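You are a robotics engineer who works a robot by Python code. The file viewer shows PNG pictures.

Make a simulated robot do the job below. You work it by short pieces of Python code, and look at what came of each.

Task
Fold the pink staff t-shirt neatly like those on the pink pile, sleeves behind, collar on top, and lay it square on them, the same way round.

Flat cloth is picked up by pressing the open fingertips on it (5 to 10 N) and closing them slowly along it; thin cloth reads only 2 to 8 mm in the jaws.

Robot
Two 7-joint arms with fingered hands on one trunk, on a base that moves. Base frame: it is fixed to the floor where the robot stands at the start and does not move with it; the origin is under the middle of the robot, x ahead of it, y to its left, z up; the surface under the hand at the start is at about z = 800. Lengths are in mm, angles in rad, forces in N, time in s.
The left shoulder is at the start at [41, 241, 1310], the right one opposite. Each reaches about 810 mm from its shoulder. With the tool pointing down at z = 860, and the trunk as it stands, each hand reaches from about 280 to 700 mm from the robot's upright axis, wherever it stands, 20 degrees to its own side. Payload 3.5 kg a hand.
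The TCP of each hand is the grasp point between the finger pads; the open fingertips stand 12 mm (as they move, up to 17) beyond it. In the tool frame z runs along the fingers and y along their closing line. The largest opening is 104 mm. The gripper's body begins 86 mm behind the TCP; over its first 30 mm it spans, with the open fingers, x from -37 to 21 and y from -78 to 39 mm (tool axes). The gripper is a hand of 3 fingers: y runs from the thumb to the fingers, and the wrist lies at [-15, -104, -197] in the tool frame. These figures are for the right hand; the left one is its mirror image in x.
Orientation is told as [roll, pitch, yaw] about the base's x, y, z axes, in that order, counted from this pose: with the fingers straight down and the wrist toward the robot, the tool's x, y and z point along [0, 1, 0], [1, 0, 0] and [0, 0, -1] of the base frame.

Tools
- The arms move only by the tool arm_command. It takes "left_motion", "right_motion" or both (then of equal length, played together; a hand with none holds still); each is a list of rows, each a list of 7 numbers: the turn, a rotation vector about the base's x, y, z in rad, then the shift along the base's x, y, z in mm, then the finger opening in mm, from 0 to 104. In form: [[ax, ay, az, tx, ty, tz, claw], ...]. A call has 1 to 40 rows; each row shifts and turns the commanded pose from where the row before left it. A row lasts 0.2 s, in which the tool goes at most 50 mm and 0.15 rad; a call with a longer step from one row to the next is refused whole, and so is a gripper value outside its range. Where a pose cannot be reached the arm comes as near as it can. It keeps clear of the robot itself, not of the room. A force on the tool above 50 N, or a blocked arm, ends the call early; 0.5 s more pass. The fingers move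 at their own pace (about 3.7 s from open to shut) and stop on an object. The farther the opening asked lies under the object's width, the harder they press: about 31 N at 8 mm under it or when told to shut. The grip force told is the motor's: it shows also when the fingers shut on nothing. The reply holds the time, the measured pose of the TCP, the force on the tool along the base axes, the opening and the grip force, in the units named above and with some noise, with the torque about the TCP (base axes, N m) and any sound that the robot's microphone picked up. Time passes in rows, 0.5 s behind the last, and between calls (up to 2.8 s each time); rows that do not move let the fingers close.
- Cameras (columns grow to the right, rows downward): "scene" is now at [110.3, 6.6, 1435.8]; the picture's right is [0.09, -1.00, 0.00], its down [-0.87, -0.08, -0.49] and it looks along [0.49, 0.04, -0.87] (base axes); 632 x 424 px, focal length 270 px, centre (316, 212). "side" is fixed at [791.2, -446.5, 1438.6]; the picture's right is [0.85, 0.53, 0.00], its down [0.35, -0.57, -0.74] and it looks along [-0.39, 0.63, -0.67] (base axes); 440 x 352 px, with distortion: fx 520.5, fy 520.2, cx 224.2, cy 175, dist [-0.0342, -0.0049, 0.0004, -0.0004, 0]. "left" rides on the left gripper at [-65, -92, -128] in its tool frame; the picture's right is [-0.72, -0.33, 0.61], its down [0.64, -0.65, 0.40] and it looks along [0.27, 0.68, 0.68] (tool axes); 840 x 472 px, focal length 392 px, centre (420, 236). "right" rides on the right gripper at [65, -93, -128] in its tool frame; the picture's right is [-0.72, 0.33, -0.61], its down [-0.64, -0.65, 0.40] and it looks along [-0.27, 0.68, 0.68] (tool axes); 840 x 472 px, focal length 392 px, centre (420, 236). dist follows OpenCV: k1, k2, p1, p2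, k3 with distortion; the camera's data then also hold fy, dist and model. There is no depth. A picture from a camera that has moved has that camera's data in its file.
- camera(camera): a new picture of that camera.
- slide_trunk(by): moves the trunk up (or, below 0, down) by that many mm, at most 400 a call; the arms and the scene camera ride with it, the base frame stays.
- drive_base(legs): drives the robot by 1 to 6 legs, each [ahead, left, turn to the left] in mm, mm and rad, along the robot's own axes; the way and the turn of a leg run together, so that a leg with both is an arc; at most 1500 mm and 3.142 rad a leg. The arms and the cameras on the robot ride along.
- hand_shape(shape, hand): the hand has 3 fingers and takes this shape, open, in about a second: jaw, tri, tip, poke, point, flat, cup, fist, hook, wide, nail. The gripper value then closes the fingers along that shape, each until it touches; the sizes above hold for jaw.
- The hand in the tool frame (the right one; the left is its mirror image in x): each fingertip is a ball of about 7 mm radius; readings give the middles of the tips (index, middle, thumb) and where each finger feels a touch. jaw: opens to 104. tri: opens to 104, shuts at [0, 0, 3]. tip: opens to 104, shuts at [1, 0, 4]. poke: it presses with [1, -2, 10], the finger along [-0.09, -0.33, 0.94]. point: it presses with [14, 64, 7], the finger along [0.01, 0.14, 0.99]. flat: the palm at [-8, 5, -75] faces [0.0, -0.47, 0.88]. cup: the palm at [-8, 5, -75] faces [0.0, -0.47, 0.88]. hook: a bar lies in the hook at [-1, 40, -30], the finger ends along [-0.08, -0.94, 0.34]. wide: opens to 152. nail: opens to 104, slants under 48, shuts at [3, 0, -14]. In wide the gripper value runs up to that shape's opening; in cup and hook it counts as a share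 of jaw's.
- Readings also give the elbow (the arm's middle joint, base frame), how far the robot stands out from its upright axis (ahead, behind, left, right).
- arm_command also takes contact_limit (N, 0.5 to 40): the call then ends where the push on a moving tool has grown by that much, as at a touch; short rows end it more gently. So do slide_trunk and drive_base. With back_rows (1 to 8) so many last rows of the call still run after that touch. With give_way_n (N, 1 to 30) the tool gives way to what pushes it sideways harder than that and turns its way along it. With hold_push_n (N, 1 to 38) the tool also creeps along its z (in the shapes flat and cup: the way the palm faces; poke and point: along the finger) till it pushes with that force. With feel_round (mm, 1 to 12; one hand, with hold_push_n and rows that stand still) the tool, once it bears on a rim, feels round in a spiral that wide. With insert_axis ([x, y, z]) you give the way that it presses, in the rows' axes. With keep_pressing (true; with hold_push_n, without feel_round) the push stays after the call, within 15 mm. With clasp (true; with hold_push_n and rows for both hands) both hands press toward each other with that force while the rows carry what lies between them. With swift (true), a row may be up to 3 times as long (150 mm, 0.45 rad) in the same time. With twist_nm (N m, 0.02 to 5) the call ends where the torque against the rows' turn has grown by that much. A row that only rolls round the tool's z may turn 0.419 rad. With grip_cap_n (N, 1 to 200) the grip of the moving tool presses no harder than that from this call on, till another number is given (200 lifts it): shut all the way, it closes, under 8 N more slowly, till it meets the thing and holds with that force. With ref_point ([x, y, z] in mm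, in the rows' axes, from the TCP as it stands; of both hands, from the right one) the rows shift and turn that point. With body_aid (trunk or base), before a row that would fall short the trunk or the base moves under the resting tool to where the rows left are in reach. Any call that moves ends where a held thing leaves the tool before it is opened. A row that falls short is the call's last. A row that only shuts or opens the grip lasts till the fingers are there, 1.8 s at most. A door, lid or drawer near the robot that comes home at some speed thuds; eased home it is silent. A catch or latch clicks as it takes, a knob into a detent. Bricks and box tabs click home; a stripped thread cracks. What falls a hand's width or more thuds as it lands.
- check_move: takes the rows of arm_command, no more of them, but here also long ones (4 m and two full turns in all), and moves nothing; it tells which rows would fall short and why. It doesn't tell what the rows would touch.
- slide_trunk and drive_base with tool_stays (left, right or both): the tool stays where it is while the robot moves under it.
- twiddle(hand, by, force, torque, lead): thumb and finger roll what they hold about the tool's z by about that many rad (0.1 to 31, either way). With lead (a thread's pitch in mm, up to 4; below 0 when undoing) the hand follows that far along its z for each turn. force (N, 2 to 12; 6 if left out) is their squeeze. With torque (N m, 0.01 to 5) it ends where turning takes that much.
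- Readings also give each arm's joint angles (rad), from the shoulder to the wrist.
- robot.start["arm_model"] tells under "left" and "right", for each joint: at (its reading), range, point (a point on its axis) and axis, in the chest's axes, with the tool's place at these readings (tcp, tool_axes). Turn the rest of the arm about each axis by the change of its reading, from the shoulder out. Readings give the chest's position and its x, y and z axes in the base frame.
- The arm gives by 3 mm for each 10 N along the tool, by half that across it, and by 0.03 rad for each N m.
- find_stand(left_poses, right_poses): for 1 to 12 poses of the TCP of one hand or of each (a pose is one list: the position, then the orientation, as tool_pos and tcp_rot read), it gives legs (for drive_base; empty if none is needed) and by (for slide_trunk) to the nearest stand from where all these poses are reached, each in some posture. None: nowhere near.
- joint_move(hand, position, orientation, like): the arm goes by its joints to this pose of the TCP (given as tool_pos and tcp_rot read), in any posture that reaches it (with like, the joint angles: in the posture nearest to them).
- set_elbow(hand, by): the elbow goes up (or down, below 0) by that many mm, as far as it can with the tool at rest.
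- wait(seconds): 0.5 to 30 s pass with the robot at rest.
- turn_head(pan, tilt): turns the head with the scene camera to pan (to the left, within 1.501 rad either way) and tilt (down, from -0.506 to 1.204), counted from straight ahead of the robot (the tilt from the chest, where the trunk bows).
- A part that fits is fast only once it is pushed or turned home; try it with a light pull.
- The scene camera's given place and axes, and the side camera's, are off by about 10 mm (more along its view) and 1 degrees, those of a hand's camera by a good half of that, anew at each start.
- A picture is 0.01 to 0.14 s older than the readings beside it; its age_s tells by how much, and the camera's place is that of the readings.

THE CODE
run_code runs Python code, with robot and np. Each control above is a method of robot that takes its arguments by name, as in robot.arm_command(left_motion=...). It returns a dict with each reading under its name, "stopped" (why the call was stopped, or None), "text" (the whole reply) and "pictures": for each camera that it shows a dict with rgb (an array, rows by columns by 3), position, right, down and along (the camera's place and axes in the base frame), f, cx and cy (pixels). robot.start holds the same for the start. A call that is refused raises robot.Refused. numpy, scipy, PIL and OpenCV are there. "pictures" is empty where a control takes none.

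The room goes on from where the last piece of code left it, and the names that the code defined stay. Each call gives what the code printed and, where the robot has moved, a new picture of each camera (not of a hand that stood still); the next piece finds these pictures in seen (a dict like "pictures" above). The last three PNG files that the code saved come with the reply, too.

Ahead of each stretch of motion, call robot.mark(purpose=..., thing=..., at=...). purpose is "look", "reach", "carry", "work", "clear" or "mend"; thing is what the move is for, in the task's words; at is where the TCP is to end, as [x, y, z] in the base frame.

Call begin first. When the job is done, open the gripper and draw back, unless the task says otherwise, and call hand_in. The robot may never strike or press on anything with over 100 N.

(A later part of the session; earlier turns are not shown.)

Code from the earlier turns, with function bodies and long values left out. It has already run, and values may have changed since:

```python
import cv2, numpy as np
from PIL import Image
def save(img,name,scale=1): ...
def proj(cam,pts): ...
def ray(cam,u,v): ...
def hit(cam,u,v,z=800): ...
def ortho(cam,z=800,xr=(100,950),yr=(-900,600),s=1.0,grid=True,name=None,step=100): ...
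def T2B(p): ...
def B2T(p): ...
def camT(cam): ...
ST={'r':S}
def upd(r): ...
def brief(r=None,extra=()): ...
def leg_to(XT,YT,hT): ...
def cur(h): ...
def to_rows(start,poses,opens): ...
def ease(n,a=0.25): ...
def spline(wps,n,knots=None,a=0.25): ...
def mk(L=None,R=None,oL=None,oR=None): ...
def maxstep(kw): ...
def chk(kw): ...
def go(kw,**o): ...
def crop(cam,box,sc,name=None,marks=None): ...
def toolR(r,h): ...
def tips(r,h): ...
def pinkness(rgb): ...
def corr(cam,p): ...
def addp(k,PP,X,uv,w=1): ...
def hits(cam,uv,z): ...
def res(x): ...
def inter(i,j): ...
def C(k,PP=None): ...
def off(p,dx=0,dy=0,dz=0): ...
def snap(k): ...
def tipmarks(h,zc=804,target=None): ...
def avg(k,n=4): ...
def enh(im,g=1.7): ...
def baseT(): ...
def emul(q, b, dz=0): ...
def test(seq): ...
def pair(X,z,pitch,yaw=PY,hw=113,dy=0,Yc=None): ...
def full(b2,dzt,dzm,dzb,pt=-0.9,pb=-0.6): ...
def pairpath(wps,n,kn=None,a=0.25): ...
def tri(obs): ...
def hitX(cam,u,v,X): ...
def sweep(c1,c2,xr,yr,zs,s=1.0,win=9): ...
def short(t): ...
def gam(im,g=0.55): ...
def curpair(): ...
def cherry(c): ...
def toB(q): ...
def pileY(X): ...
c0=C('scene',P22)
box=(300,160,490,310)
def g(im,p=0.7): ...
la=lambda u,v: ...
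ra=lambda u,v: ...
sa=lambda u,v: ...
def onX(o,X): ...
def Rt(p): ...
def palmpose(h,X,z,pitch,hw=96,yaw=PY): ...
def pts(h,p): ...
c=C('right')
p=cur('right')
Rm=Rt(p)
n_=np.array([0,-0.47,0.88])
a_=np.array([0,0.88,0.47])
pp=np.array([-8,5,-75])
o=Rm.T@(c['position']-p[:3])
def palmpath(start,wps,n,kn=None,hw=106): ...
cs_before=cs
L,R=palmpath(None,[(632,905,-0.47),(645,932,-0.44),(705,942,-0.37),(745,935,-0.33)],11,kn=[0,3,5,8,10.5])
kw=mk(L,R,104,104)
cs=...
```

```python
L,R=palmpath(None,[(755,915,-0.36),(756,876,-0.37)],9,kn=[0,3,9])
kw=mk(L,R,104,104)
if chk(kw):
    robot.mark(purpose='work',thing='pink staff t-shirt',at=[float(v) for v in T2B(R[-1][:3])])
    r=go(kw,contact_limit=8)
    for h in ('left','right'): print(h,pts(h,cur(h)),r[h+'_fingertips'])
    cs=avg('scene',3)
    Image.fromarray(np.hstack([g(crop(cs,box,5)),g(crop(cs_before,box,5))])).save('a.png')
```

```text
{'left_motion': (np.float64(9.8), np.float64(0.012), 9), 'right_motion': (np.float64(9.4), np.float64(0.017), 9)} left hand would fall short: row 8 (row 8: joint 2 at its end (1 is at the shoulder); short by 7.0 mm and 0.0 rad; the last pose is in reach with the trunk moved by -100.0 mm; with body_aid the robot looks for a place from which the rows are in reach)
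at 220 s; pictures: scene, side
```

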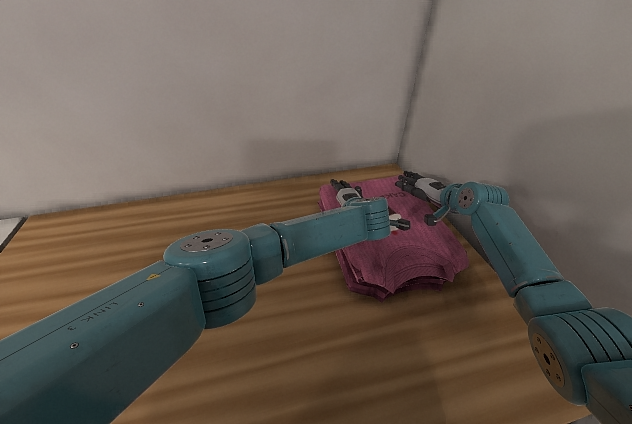

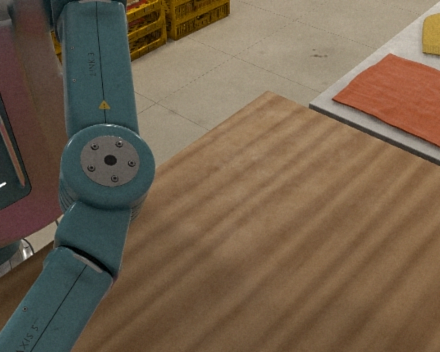

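```python
def variant(X,z,pt,dyaw,dY=0):
    L,R=palmpath(None,[((X+745)/2,915,(pt-0.33)/2),(X,z,pt)],9,kn=[0,3,9])
    n=len(L); out=[]
    for i,p in enumerate(L):
        f=min(1,(i+1)/4); P=p[:3]+Rt(p)@np.array([8,5,-75])+[0,dY*f,0]; q=p.copy(); q[5]+=dyaw*f
        q[:3]=P-Rt(q)@np.array([8,5,-75]); out.append(q)
    return out,R
for v in [(756,877,-0.36,-0.12,6),(752,878,-0.35,-0.08,5),(748,878,-0.35,0,0),(745,879,-0.34,0,0)]:
    L,R=variant(*v); print(v,pts('left',L[-1])); chk(mk(L,R,104,104))
```

```text
(756, 877, -0.36, -0.12, 6) {'palm': array([ 761., -359.,  877.]), 'tip': array([ 872., -385.,  860.]), 'cam': array([ 640., -412.,  892.]), 'wrist': array([ 619., -328.,  953.])}
{'left_motion': (np.float64(9.0), np.float64(0.03), 9), 'right_motion': (np.float64(8.5), np.float64(0.01), 9)} every row is in reach
(752, 878, -0.35, -0.08, 5) {'palm': array([ 757., -359.,  878.]), 'tip': array([ 869., -382.,  860.]), 'cam': array([ 638., -418.,  894.]), 'wrist': array([ 615., -334.,  955.])}
{'left_motion': (np.float64(8.8), np.float64(0.02), 9), 'right_motion': (np.float64(8.2), np.float64(0.008), 9)} every row is in reach
(748, 878, -0.35, 0, 0) {'palm': array([ 753., -364.,  878.]), 'tip': array([ 866., -377.,  860.]), 'cam': array([ 639., -432.,  894.]), 'wrist': array([ 609., -351.,  955.])}
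{'left_motion': (np.float64(8.7), np.float64(0.004), 9), 'right_motion': (np.float64(8.2), np.float64(0.008), 9)} every row is in reach
(745, 879, -0.34, 0, 0) {'palm': array([ 750., -364.,  879.]), 'tip': array([ 863., -377.,  860.]), 'cam': array([ 637., -432.,  896.]), 'wrist': array([ 607., -351.,  958.])}
{'left_motion': (np.float64(8.7), np.float64(0.002), 9), 'right_motion': (np.float64(8.1), np.float64(0.006), 9)} every row is in reach
at 220 s; pictures: scene, side
```

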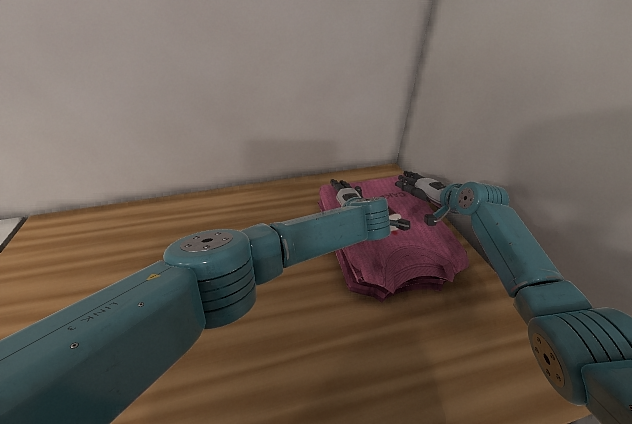

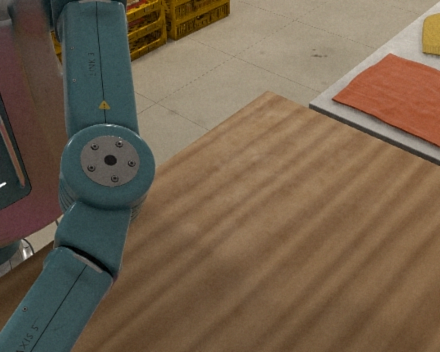

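```python
L,R=variant(756,877,-0.36,-0.12,8)
kw=mk(L,R,104,104)
if chk(kw):
    robot.mark(purpose='work',thing='pink staff t-shirt',at=[float(v) for v in T2B(R[-1][:3])])
    r=go(kw,contact_limit=8)
    for h in ('left','right'): print(h,pts(h,cur(h)),r[h+'_fingertips'])
    cs=avg('scene',3)
    Image.fromarray(np.hstack([g(crop(cs,box,5)),g(crop(cs_before,box,5))])).save('a.png')
```

```text
{'left_motion': (np.float64(9.0), np.float64(0.03), 9), 'right_motion': (np.float64(8.5), np.float64(0.01), 9)} every row is in reach
t 222.8 stopped None
left T [ 780.8 -368.1  805.3] rot [-0.003 -0.363 -0.168] F [-0.4, -0.2, 1.2] open 0.0 grip 0.0 elbowT [ 493.  -94. 1051.]
right T [ 773.2 -569.   806.1] rot [-0.005 -0.363 -0.04 ] F [-1.0, 0.5, 2.2] open 96.0 grip 0.0 elbowT [ 355. -486. 1039.]
baseT [ 130. -129.] -0.359 chest [ 178. -147. 1192.]
left {'palm': array([ 761., -356.,  877.]), 'tip': array([ 872., -383.,  861.]), 'cam': array([ 639., -410.,  892.]), 'wrist': array([ 619., -325.,  952.])} [[-11.0, 96.2, -23.1], [10.7, 106.1, -20.2], [-39.7, 56.5, -46.2]]
right {'palm': array([ 751., -576.,  878.]), 'tip': array([ 865., -573.,  862.]), 'cam': array([ 644., -498.,  892.]), 'wrist': array([ 606., -576.,  953.])} [[12.2, 97.1, -29.3], [-11.1, 107.1, -20.0], [40.4, 56.4, -46.5]]
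at 224 s; pictures: scene, right, left, side, a.png
```

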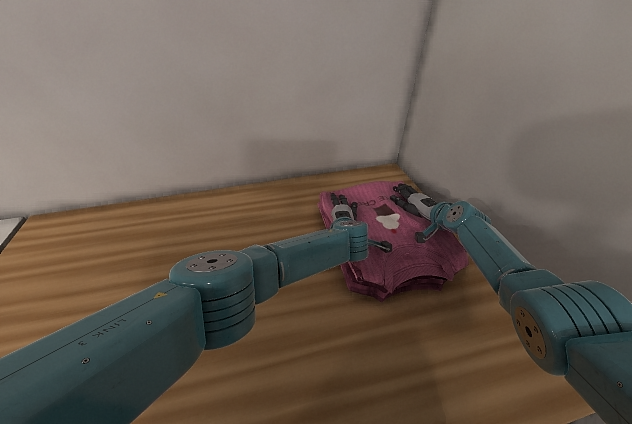

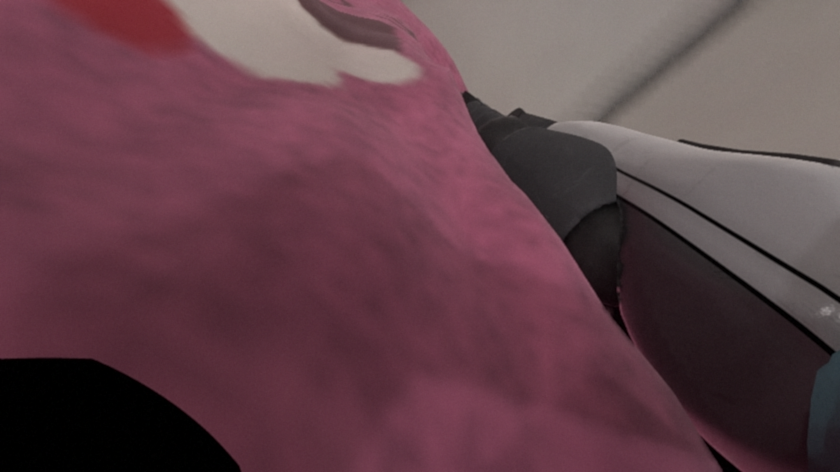

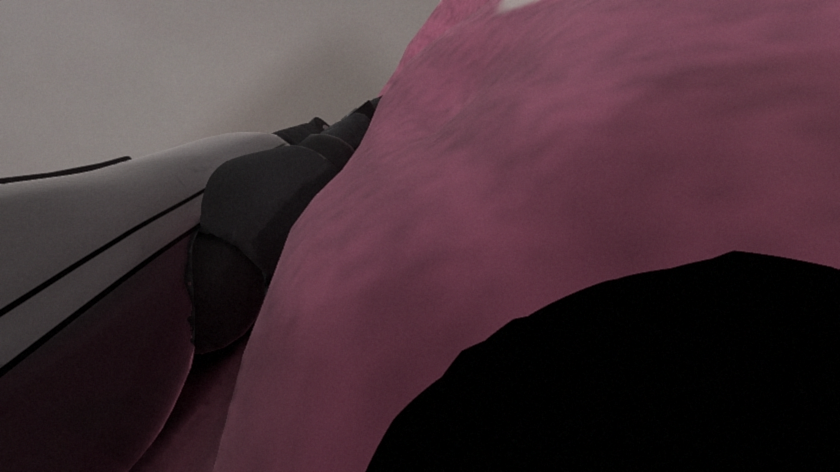

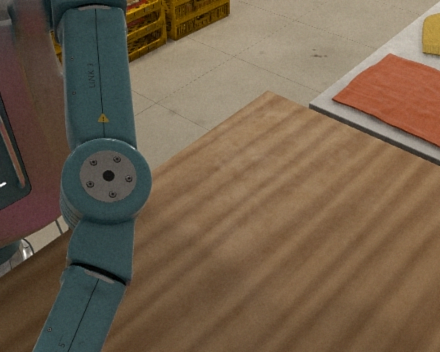

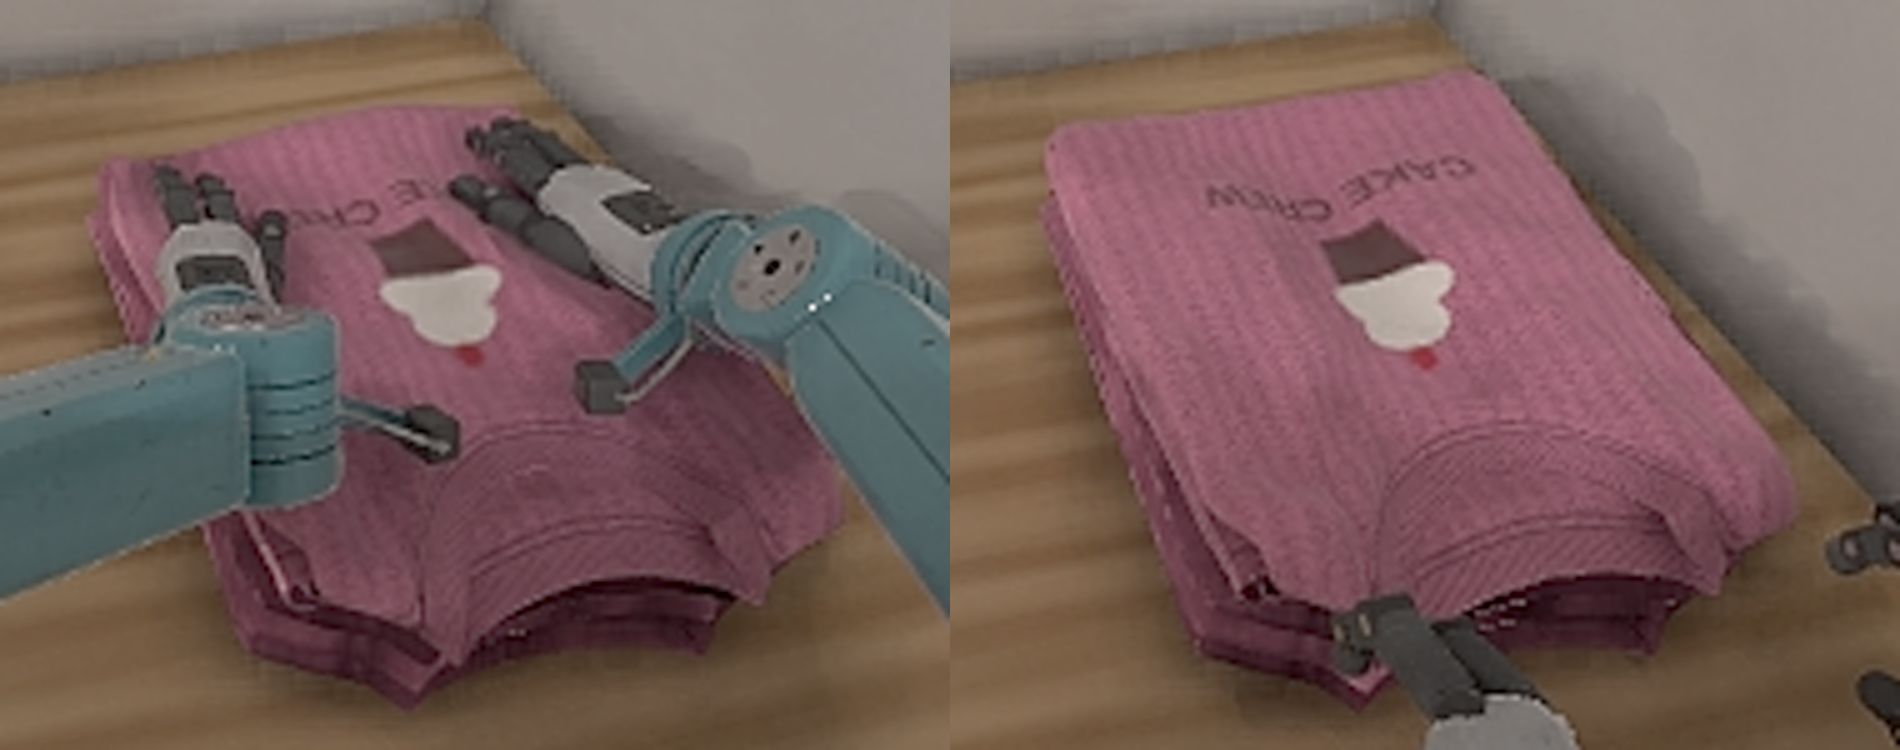

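```python
def ppath(h,wps,n,kn):
    s=1 if h=='left' else -1
    p0=cur(h); q0=np.r_[p0[:3]+Rt(p0)@np.array([8*s,5,-75]),p0[3:]]
    Q=spline([q0]+[np.array(w,float) if w is not None else None for w in wps],n,knots=kn)
    return [np.r_[q[:3]-Rt(q)@np.array([8*s,5,-75]),q[3:]] for q in Q]
kn=[0,4,6,11,17]
L=ppath('left',[[760,-356,918,0,-0.363,-0.168],[735,-352,950,0,-0.39,-0.17],[600,-300,985,0,-0.52,-0.22],[450,-200,975,0,-0.70,-0.30]],18,kn)
R=ppath('right',[[750,-576,918,0,-0.363,-0.04],[725,-574,950,0,-0.39,-0.04],[585,-566,980,0,-0.52,-0.04],[410,-556,965,0,-0.70,-0.04]],18,kn)
kw=mk(L,R,104,104)
if chk(kw):
    robot.mark(purpose='clear',thing='pink staff t-shirt',at=[float(v) for v in T2B(R[-1][:3])])
    r=go(kw)
    cs=avg('scene',6)
    Image.fromarray(np.hstack([g(crop(cs,box,5)),g(crop(cs_before,box,5))])).save('a.png')
    a=ortho(cs,z=872,xr=(480,950),yr=(-680,-280),s=2,step=50); b=ortho(c0,z=850,xr=(480,950),yr=(-680,-280),s=2,step=50)
    Image.fromarray(g(np.hstack([a,b]))).save('b.png')
    for h in ('left','right'): print(h,pts(h,cur(h)))
```

```text
{'left_motion': (np.float64(39.4), np.float64(0.041), 18), 'right_motion': (np.float64(37.5), np.float64(0.037), 18)} left hand would fall short: row 15, 16, 17, 18 (row 15: the arm would meet the robot's body; short by 28.0 mm and 0.035 rad; the last pose is in reach with the trunk moved by 100.0 mm; with body_aid the robot looks for a place from which the rows are in reach)
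at 226 s; pictures: scene, right, side
```

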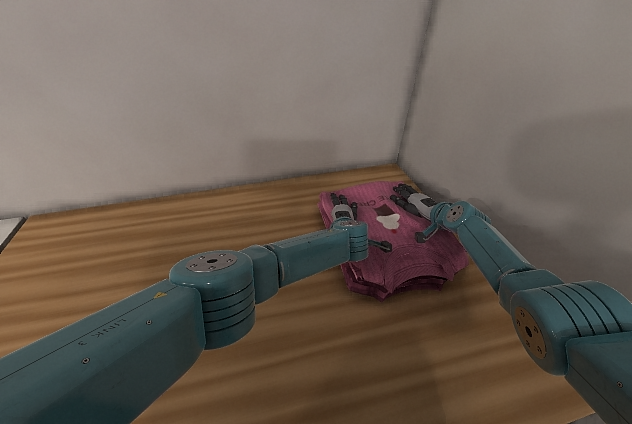

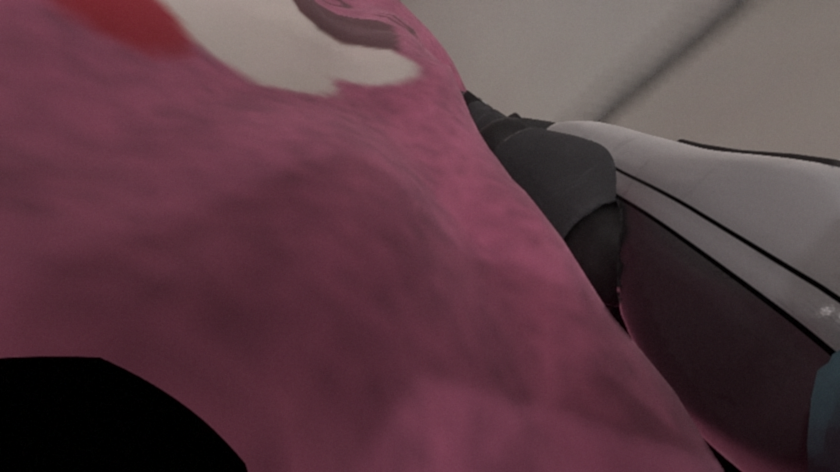

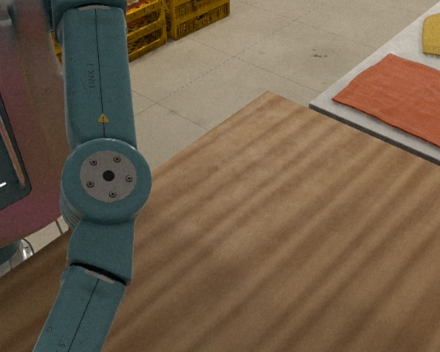

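```python
L=ppath('left',[[760,-356,918,0,-0.363,-0.168],[748,-340,950,0,-0.39,-0.18],[680,-230,975,0,-0.50,-0.30],[600,-80,950,0,-0.65,-0.45]],18,kn)
kw=mk(L,R,104,104)
if chk(kw):
    robot.mark(purpose='clear',thing='pink staff t-shirt',at=[float(v) for v in T2B(R[-1][:3])])
    r=go(kw)
    cs=avg('scene',6)
    Image.fromarray(np.hstack([g(crop(cs,box,5)),g(crop(cs_before,box,5))])).save('a.png')
    a=ortho(cs,z=872,xr=(480,950),yr=(-680,-280),s=2,step=50); b=ortho(c0,z=850,xr=(480,950),yr=(-680,-280),s=2,step=50)
    Image.fromarray(g(np.hstack([a,b]))).save('b.png')
    for h in ('left','right'): print(h,pts(h,cur(h)))
```

```text
{'left_motion': (np.float64(35.3), np.float64(0.046), 18), 'right_motion': (np.float64(37.5), np.float64(0.037), 18)} every row is in reach
t 229.9 stopped None
left T [ 633.8 -104.6  886.9] rot [ 0.003 -0.642 -0.449] F [0.1, -0.5, -0.9] open 0.0 grip 0.0 elbowT [ 491.  257. 1077.]
right T [ 454.8 -550.1  904.3] rot [ 0.    -0.696 -0.042] F [-0.3, 0.1, -1.1] open 0.0 grip 0.1 elbowT [ -26. -511.  954.]
baseT [ 130. -129.] -0.359 chest [ 178. -148. 1192.]
left {'palm': array([600., -80., 950.]), 'tip': array([ 700., -137.,  966.]), 'cam': array([469., -98., 934.]), 'wrist': array([459.,  -4., 982.])}
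right {'palm': array([ 410., -556.,  965.]), 'tip': array([ 524., -553.,  987.]), 'cam': array([ 304., -479.,  943.]), 'wrist': array([ 248., -556.,  989.])}
at 230 s; pictures: scene, right, left, side, a.png, b.png
```

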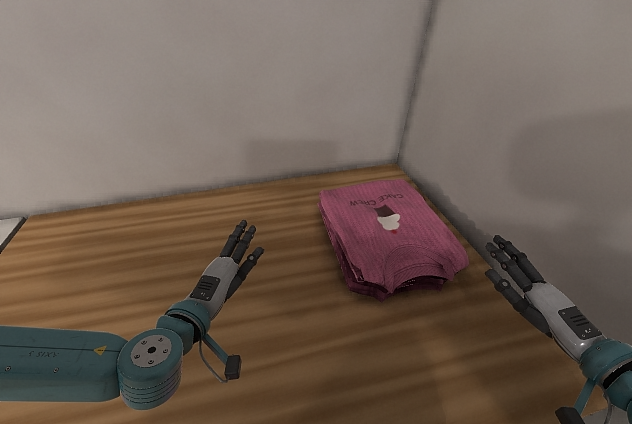

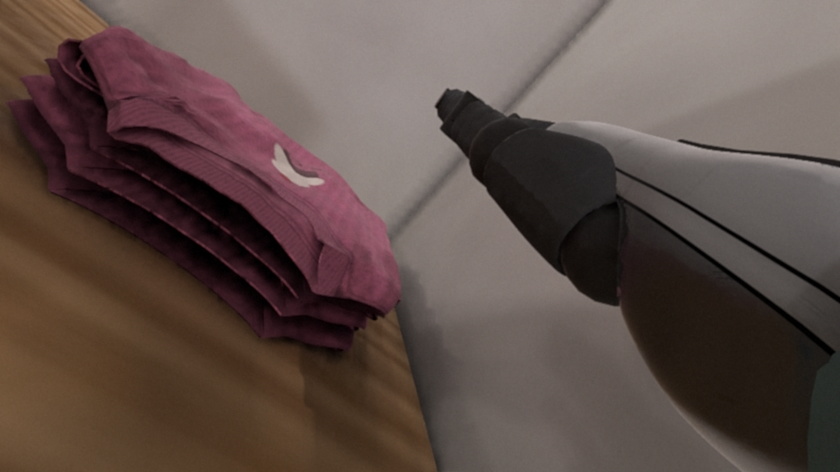

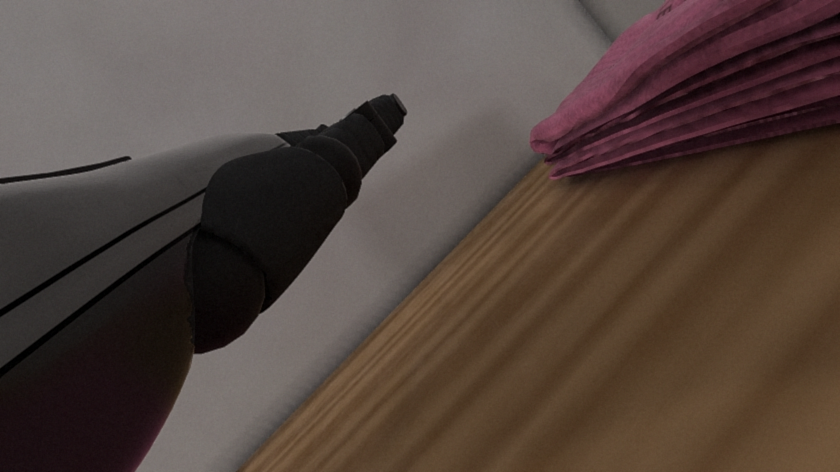

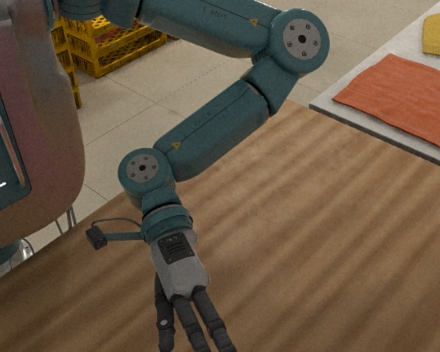

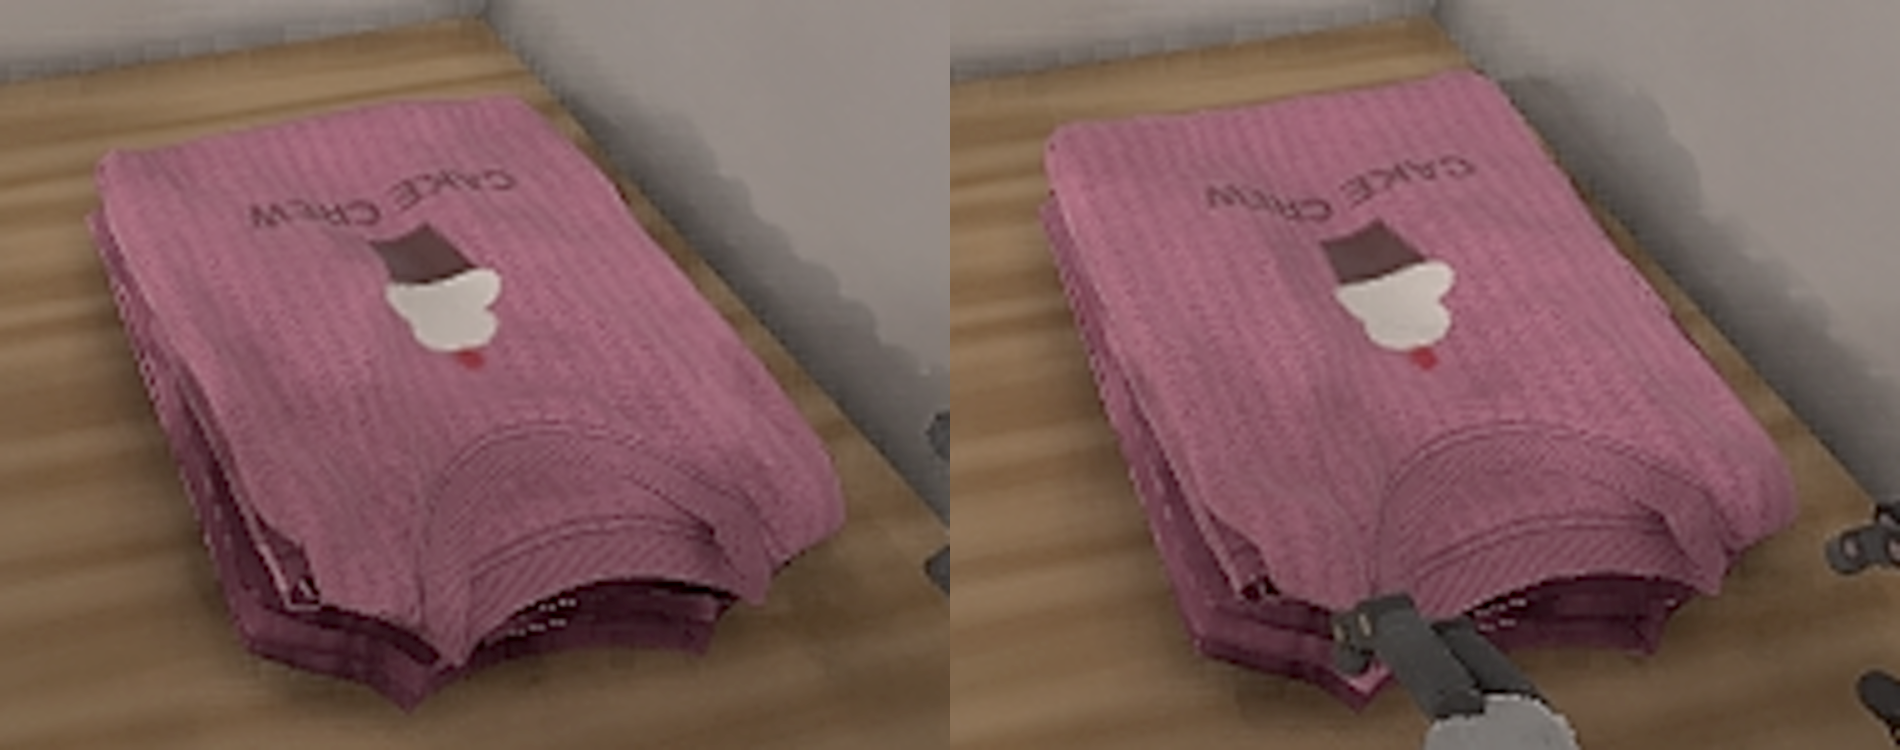

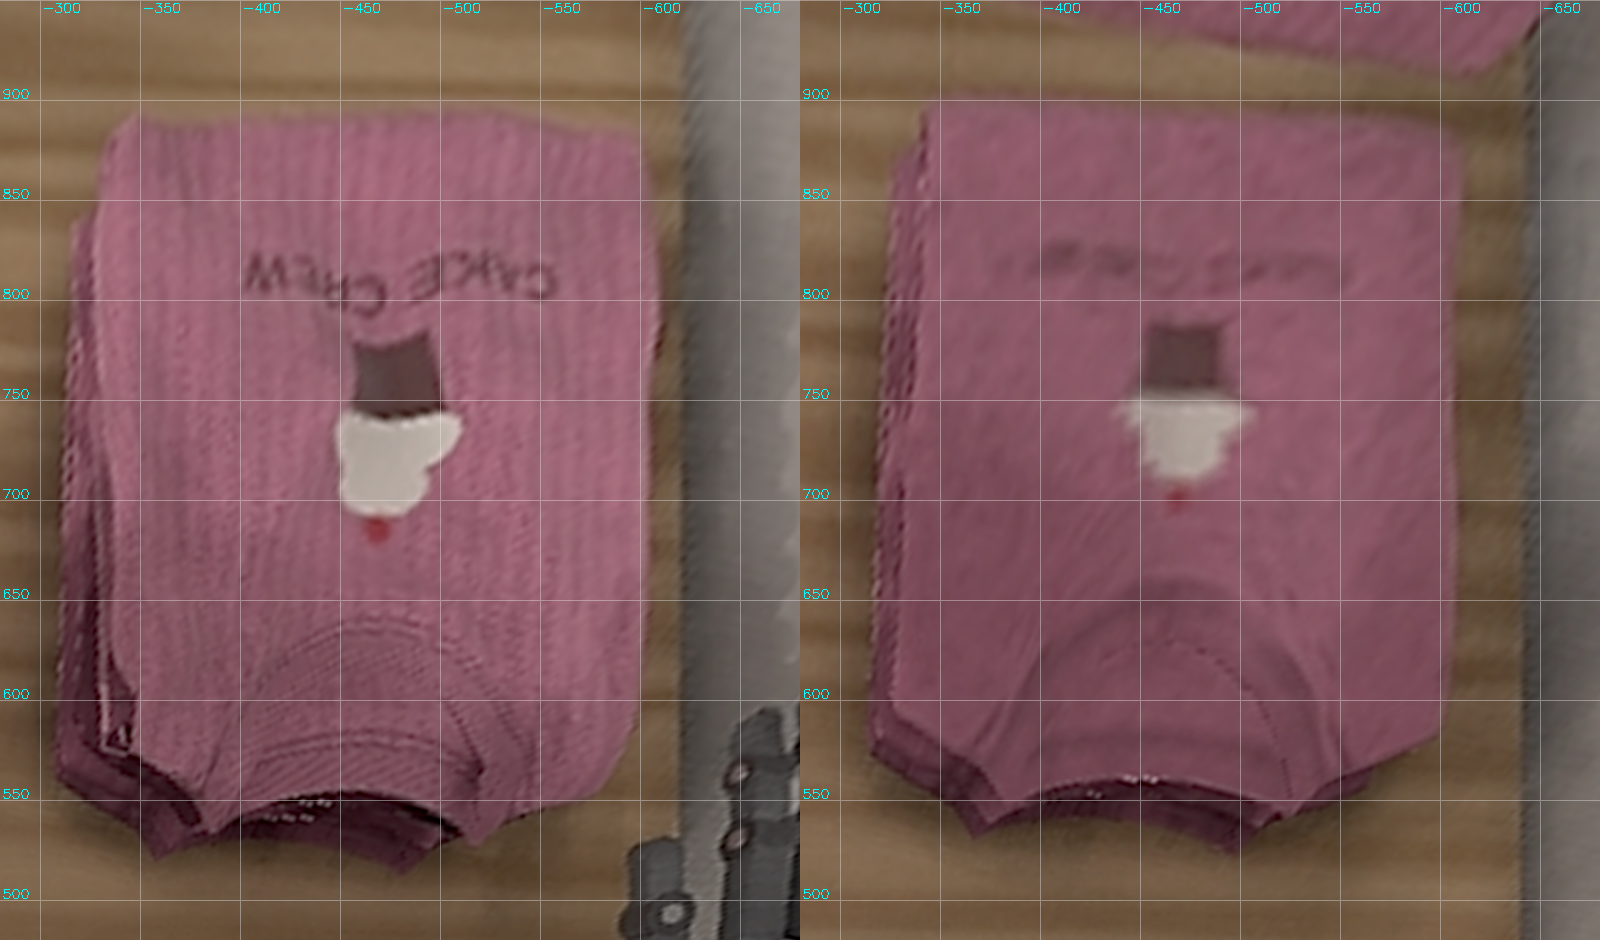

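```python
cs2=avg('scene',6); cr=avg('right',4); cl=avg('left',4)
x0,y0,x1,y1=310,170,475,305
print('change between stills',np.abs(cs2['rgb'][y0:y1,x0:x1].astype(float)-cs['rgb'][y0:y1,x0:x1]).mean())
Image.fromarray(g(crop(cr,(0,0,440,380),2.6),0.6)).save('a.png')
Image.fromarray(g(crop(cl,(500,0,840,220),3.5),0.6)).save('b.png')
np.set_printoptions(suppress=True,precision=0)
for uv in [(120,27),(185,60),(235,90),(290,138),(338,175),(385,222),(401,280)]:
    print(uv,[onX((cr,uv),X) for X in (600,750,860)])
print('far left corner',tri([(cl,(533,135)),(cs2,(300+110/5,160+152/5))]),'pile far-left bottom',hit(cl,552,179,802))
```

```text
change between stills 0.38762439206883653
(120, 27) [array([ 600., -343.,  891.]), array([ 750., -275.,  865.]), array([ 860., -225.,  847.])]
(185, 60) [array([ 600., -380.,  902.]), array([ 750., -331.,  881.]), array([ 860., -295.,  866.])]
(235, 90) [array([ 600., -413.,  908.]), array([ 750., -380.,  891.]), array([ 860., -356.,  878.])]
(290, 138) [array([ 600., -459.,  907.]), array([ 750., -449.,  890.]), array([ 860., -441.,  877.])]
(338, 175) [array([ 600., -501.,  910.]), array([ 750., -511.,  893.]), array([ 860., -519.,  881.])]
(385, 222) [array([ 600., -551.,  906.]), array([ 750., -587.,  887.]), array([ 860., -614.,  873.])]
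(401, 280) [array([ 600., -595.,  877.]), array([ 750., -652.,  844.]), array([ 860., -694.,  820.])]
far left corner [ 893. -347.  869.] pile far-left bottom [ 940. -357.  802.]
at 230 s; pictures: a.png, b.png
```

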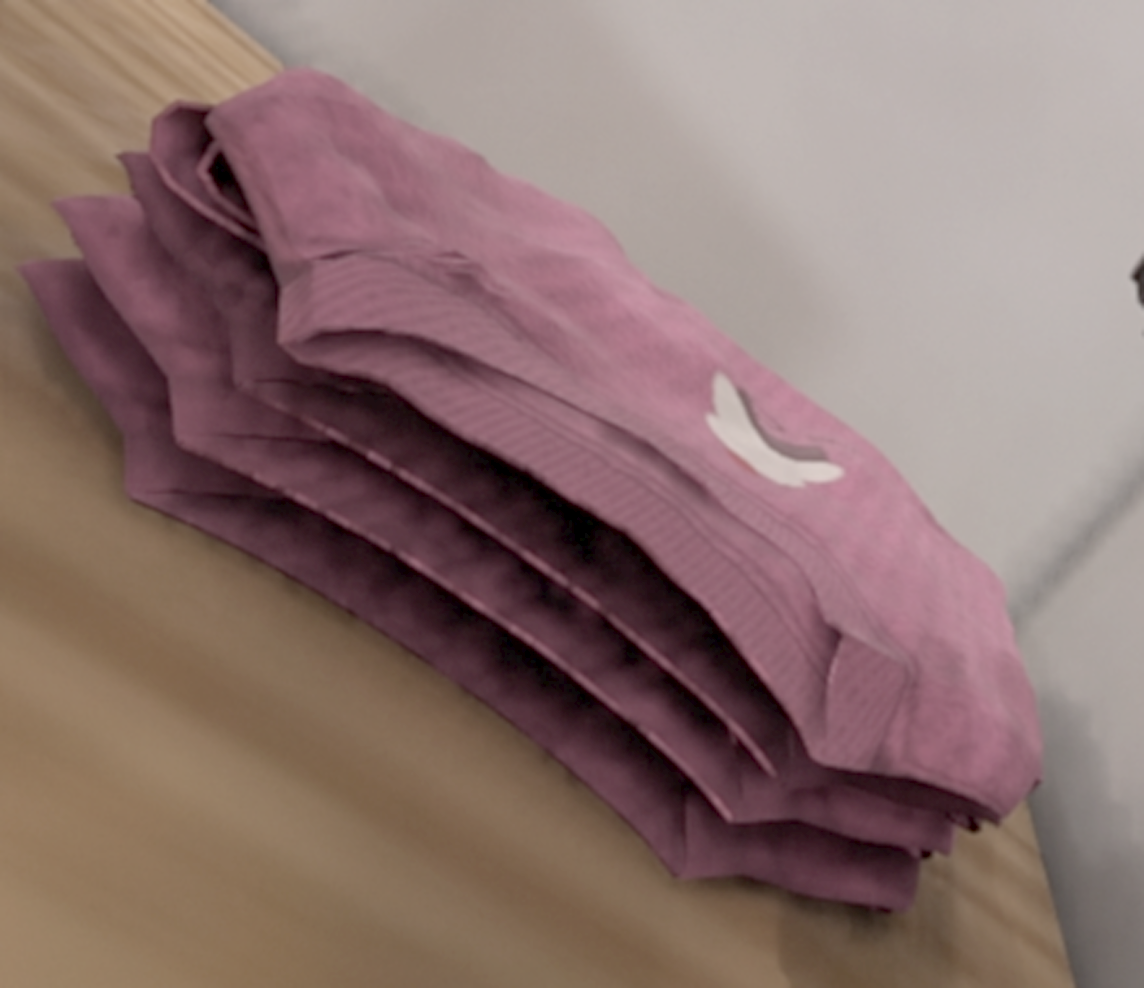

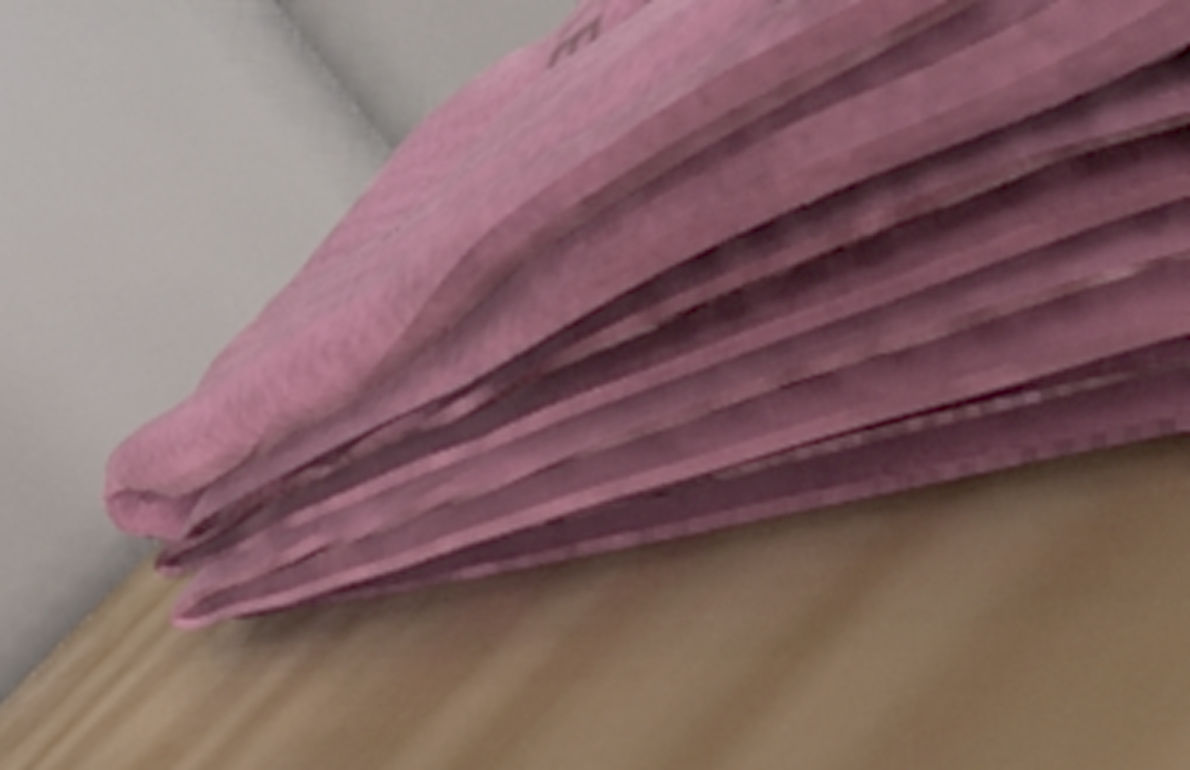

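Request:
hand_in()

```text
Handed in.
```

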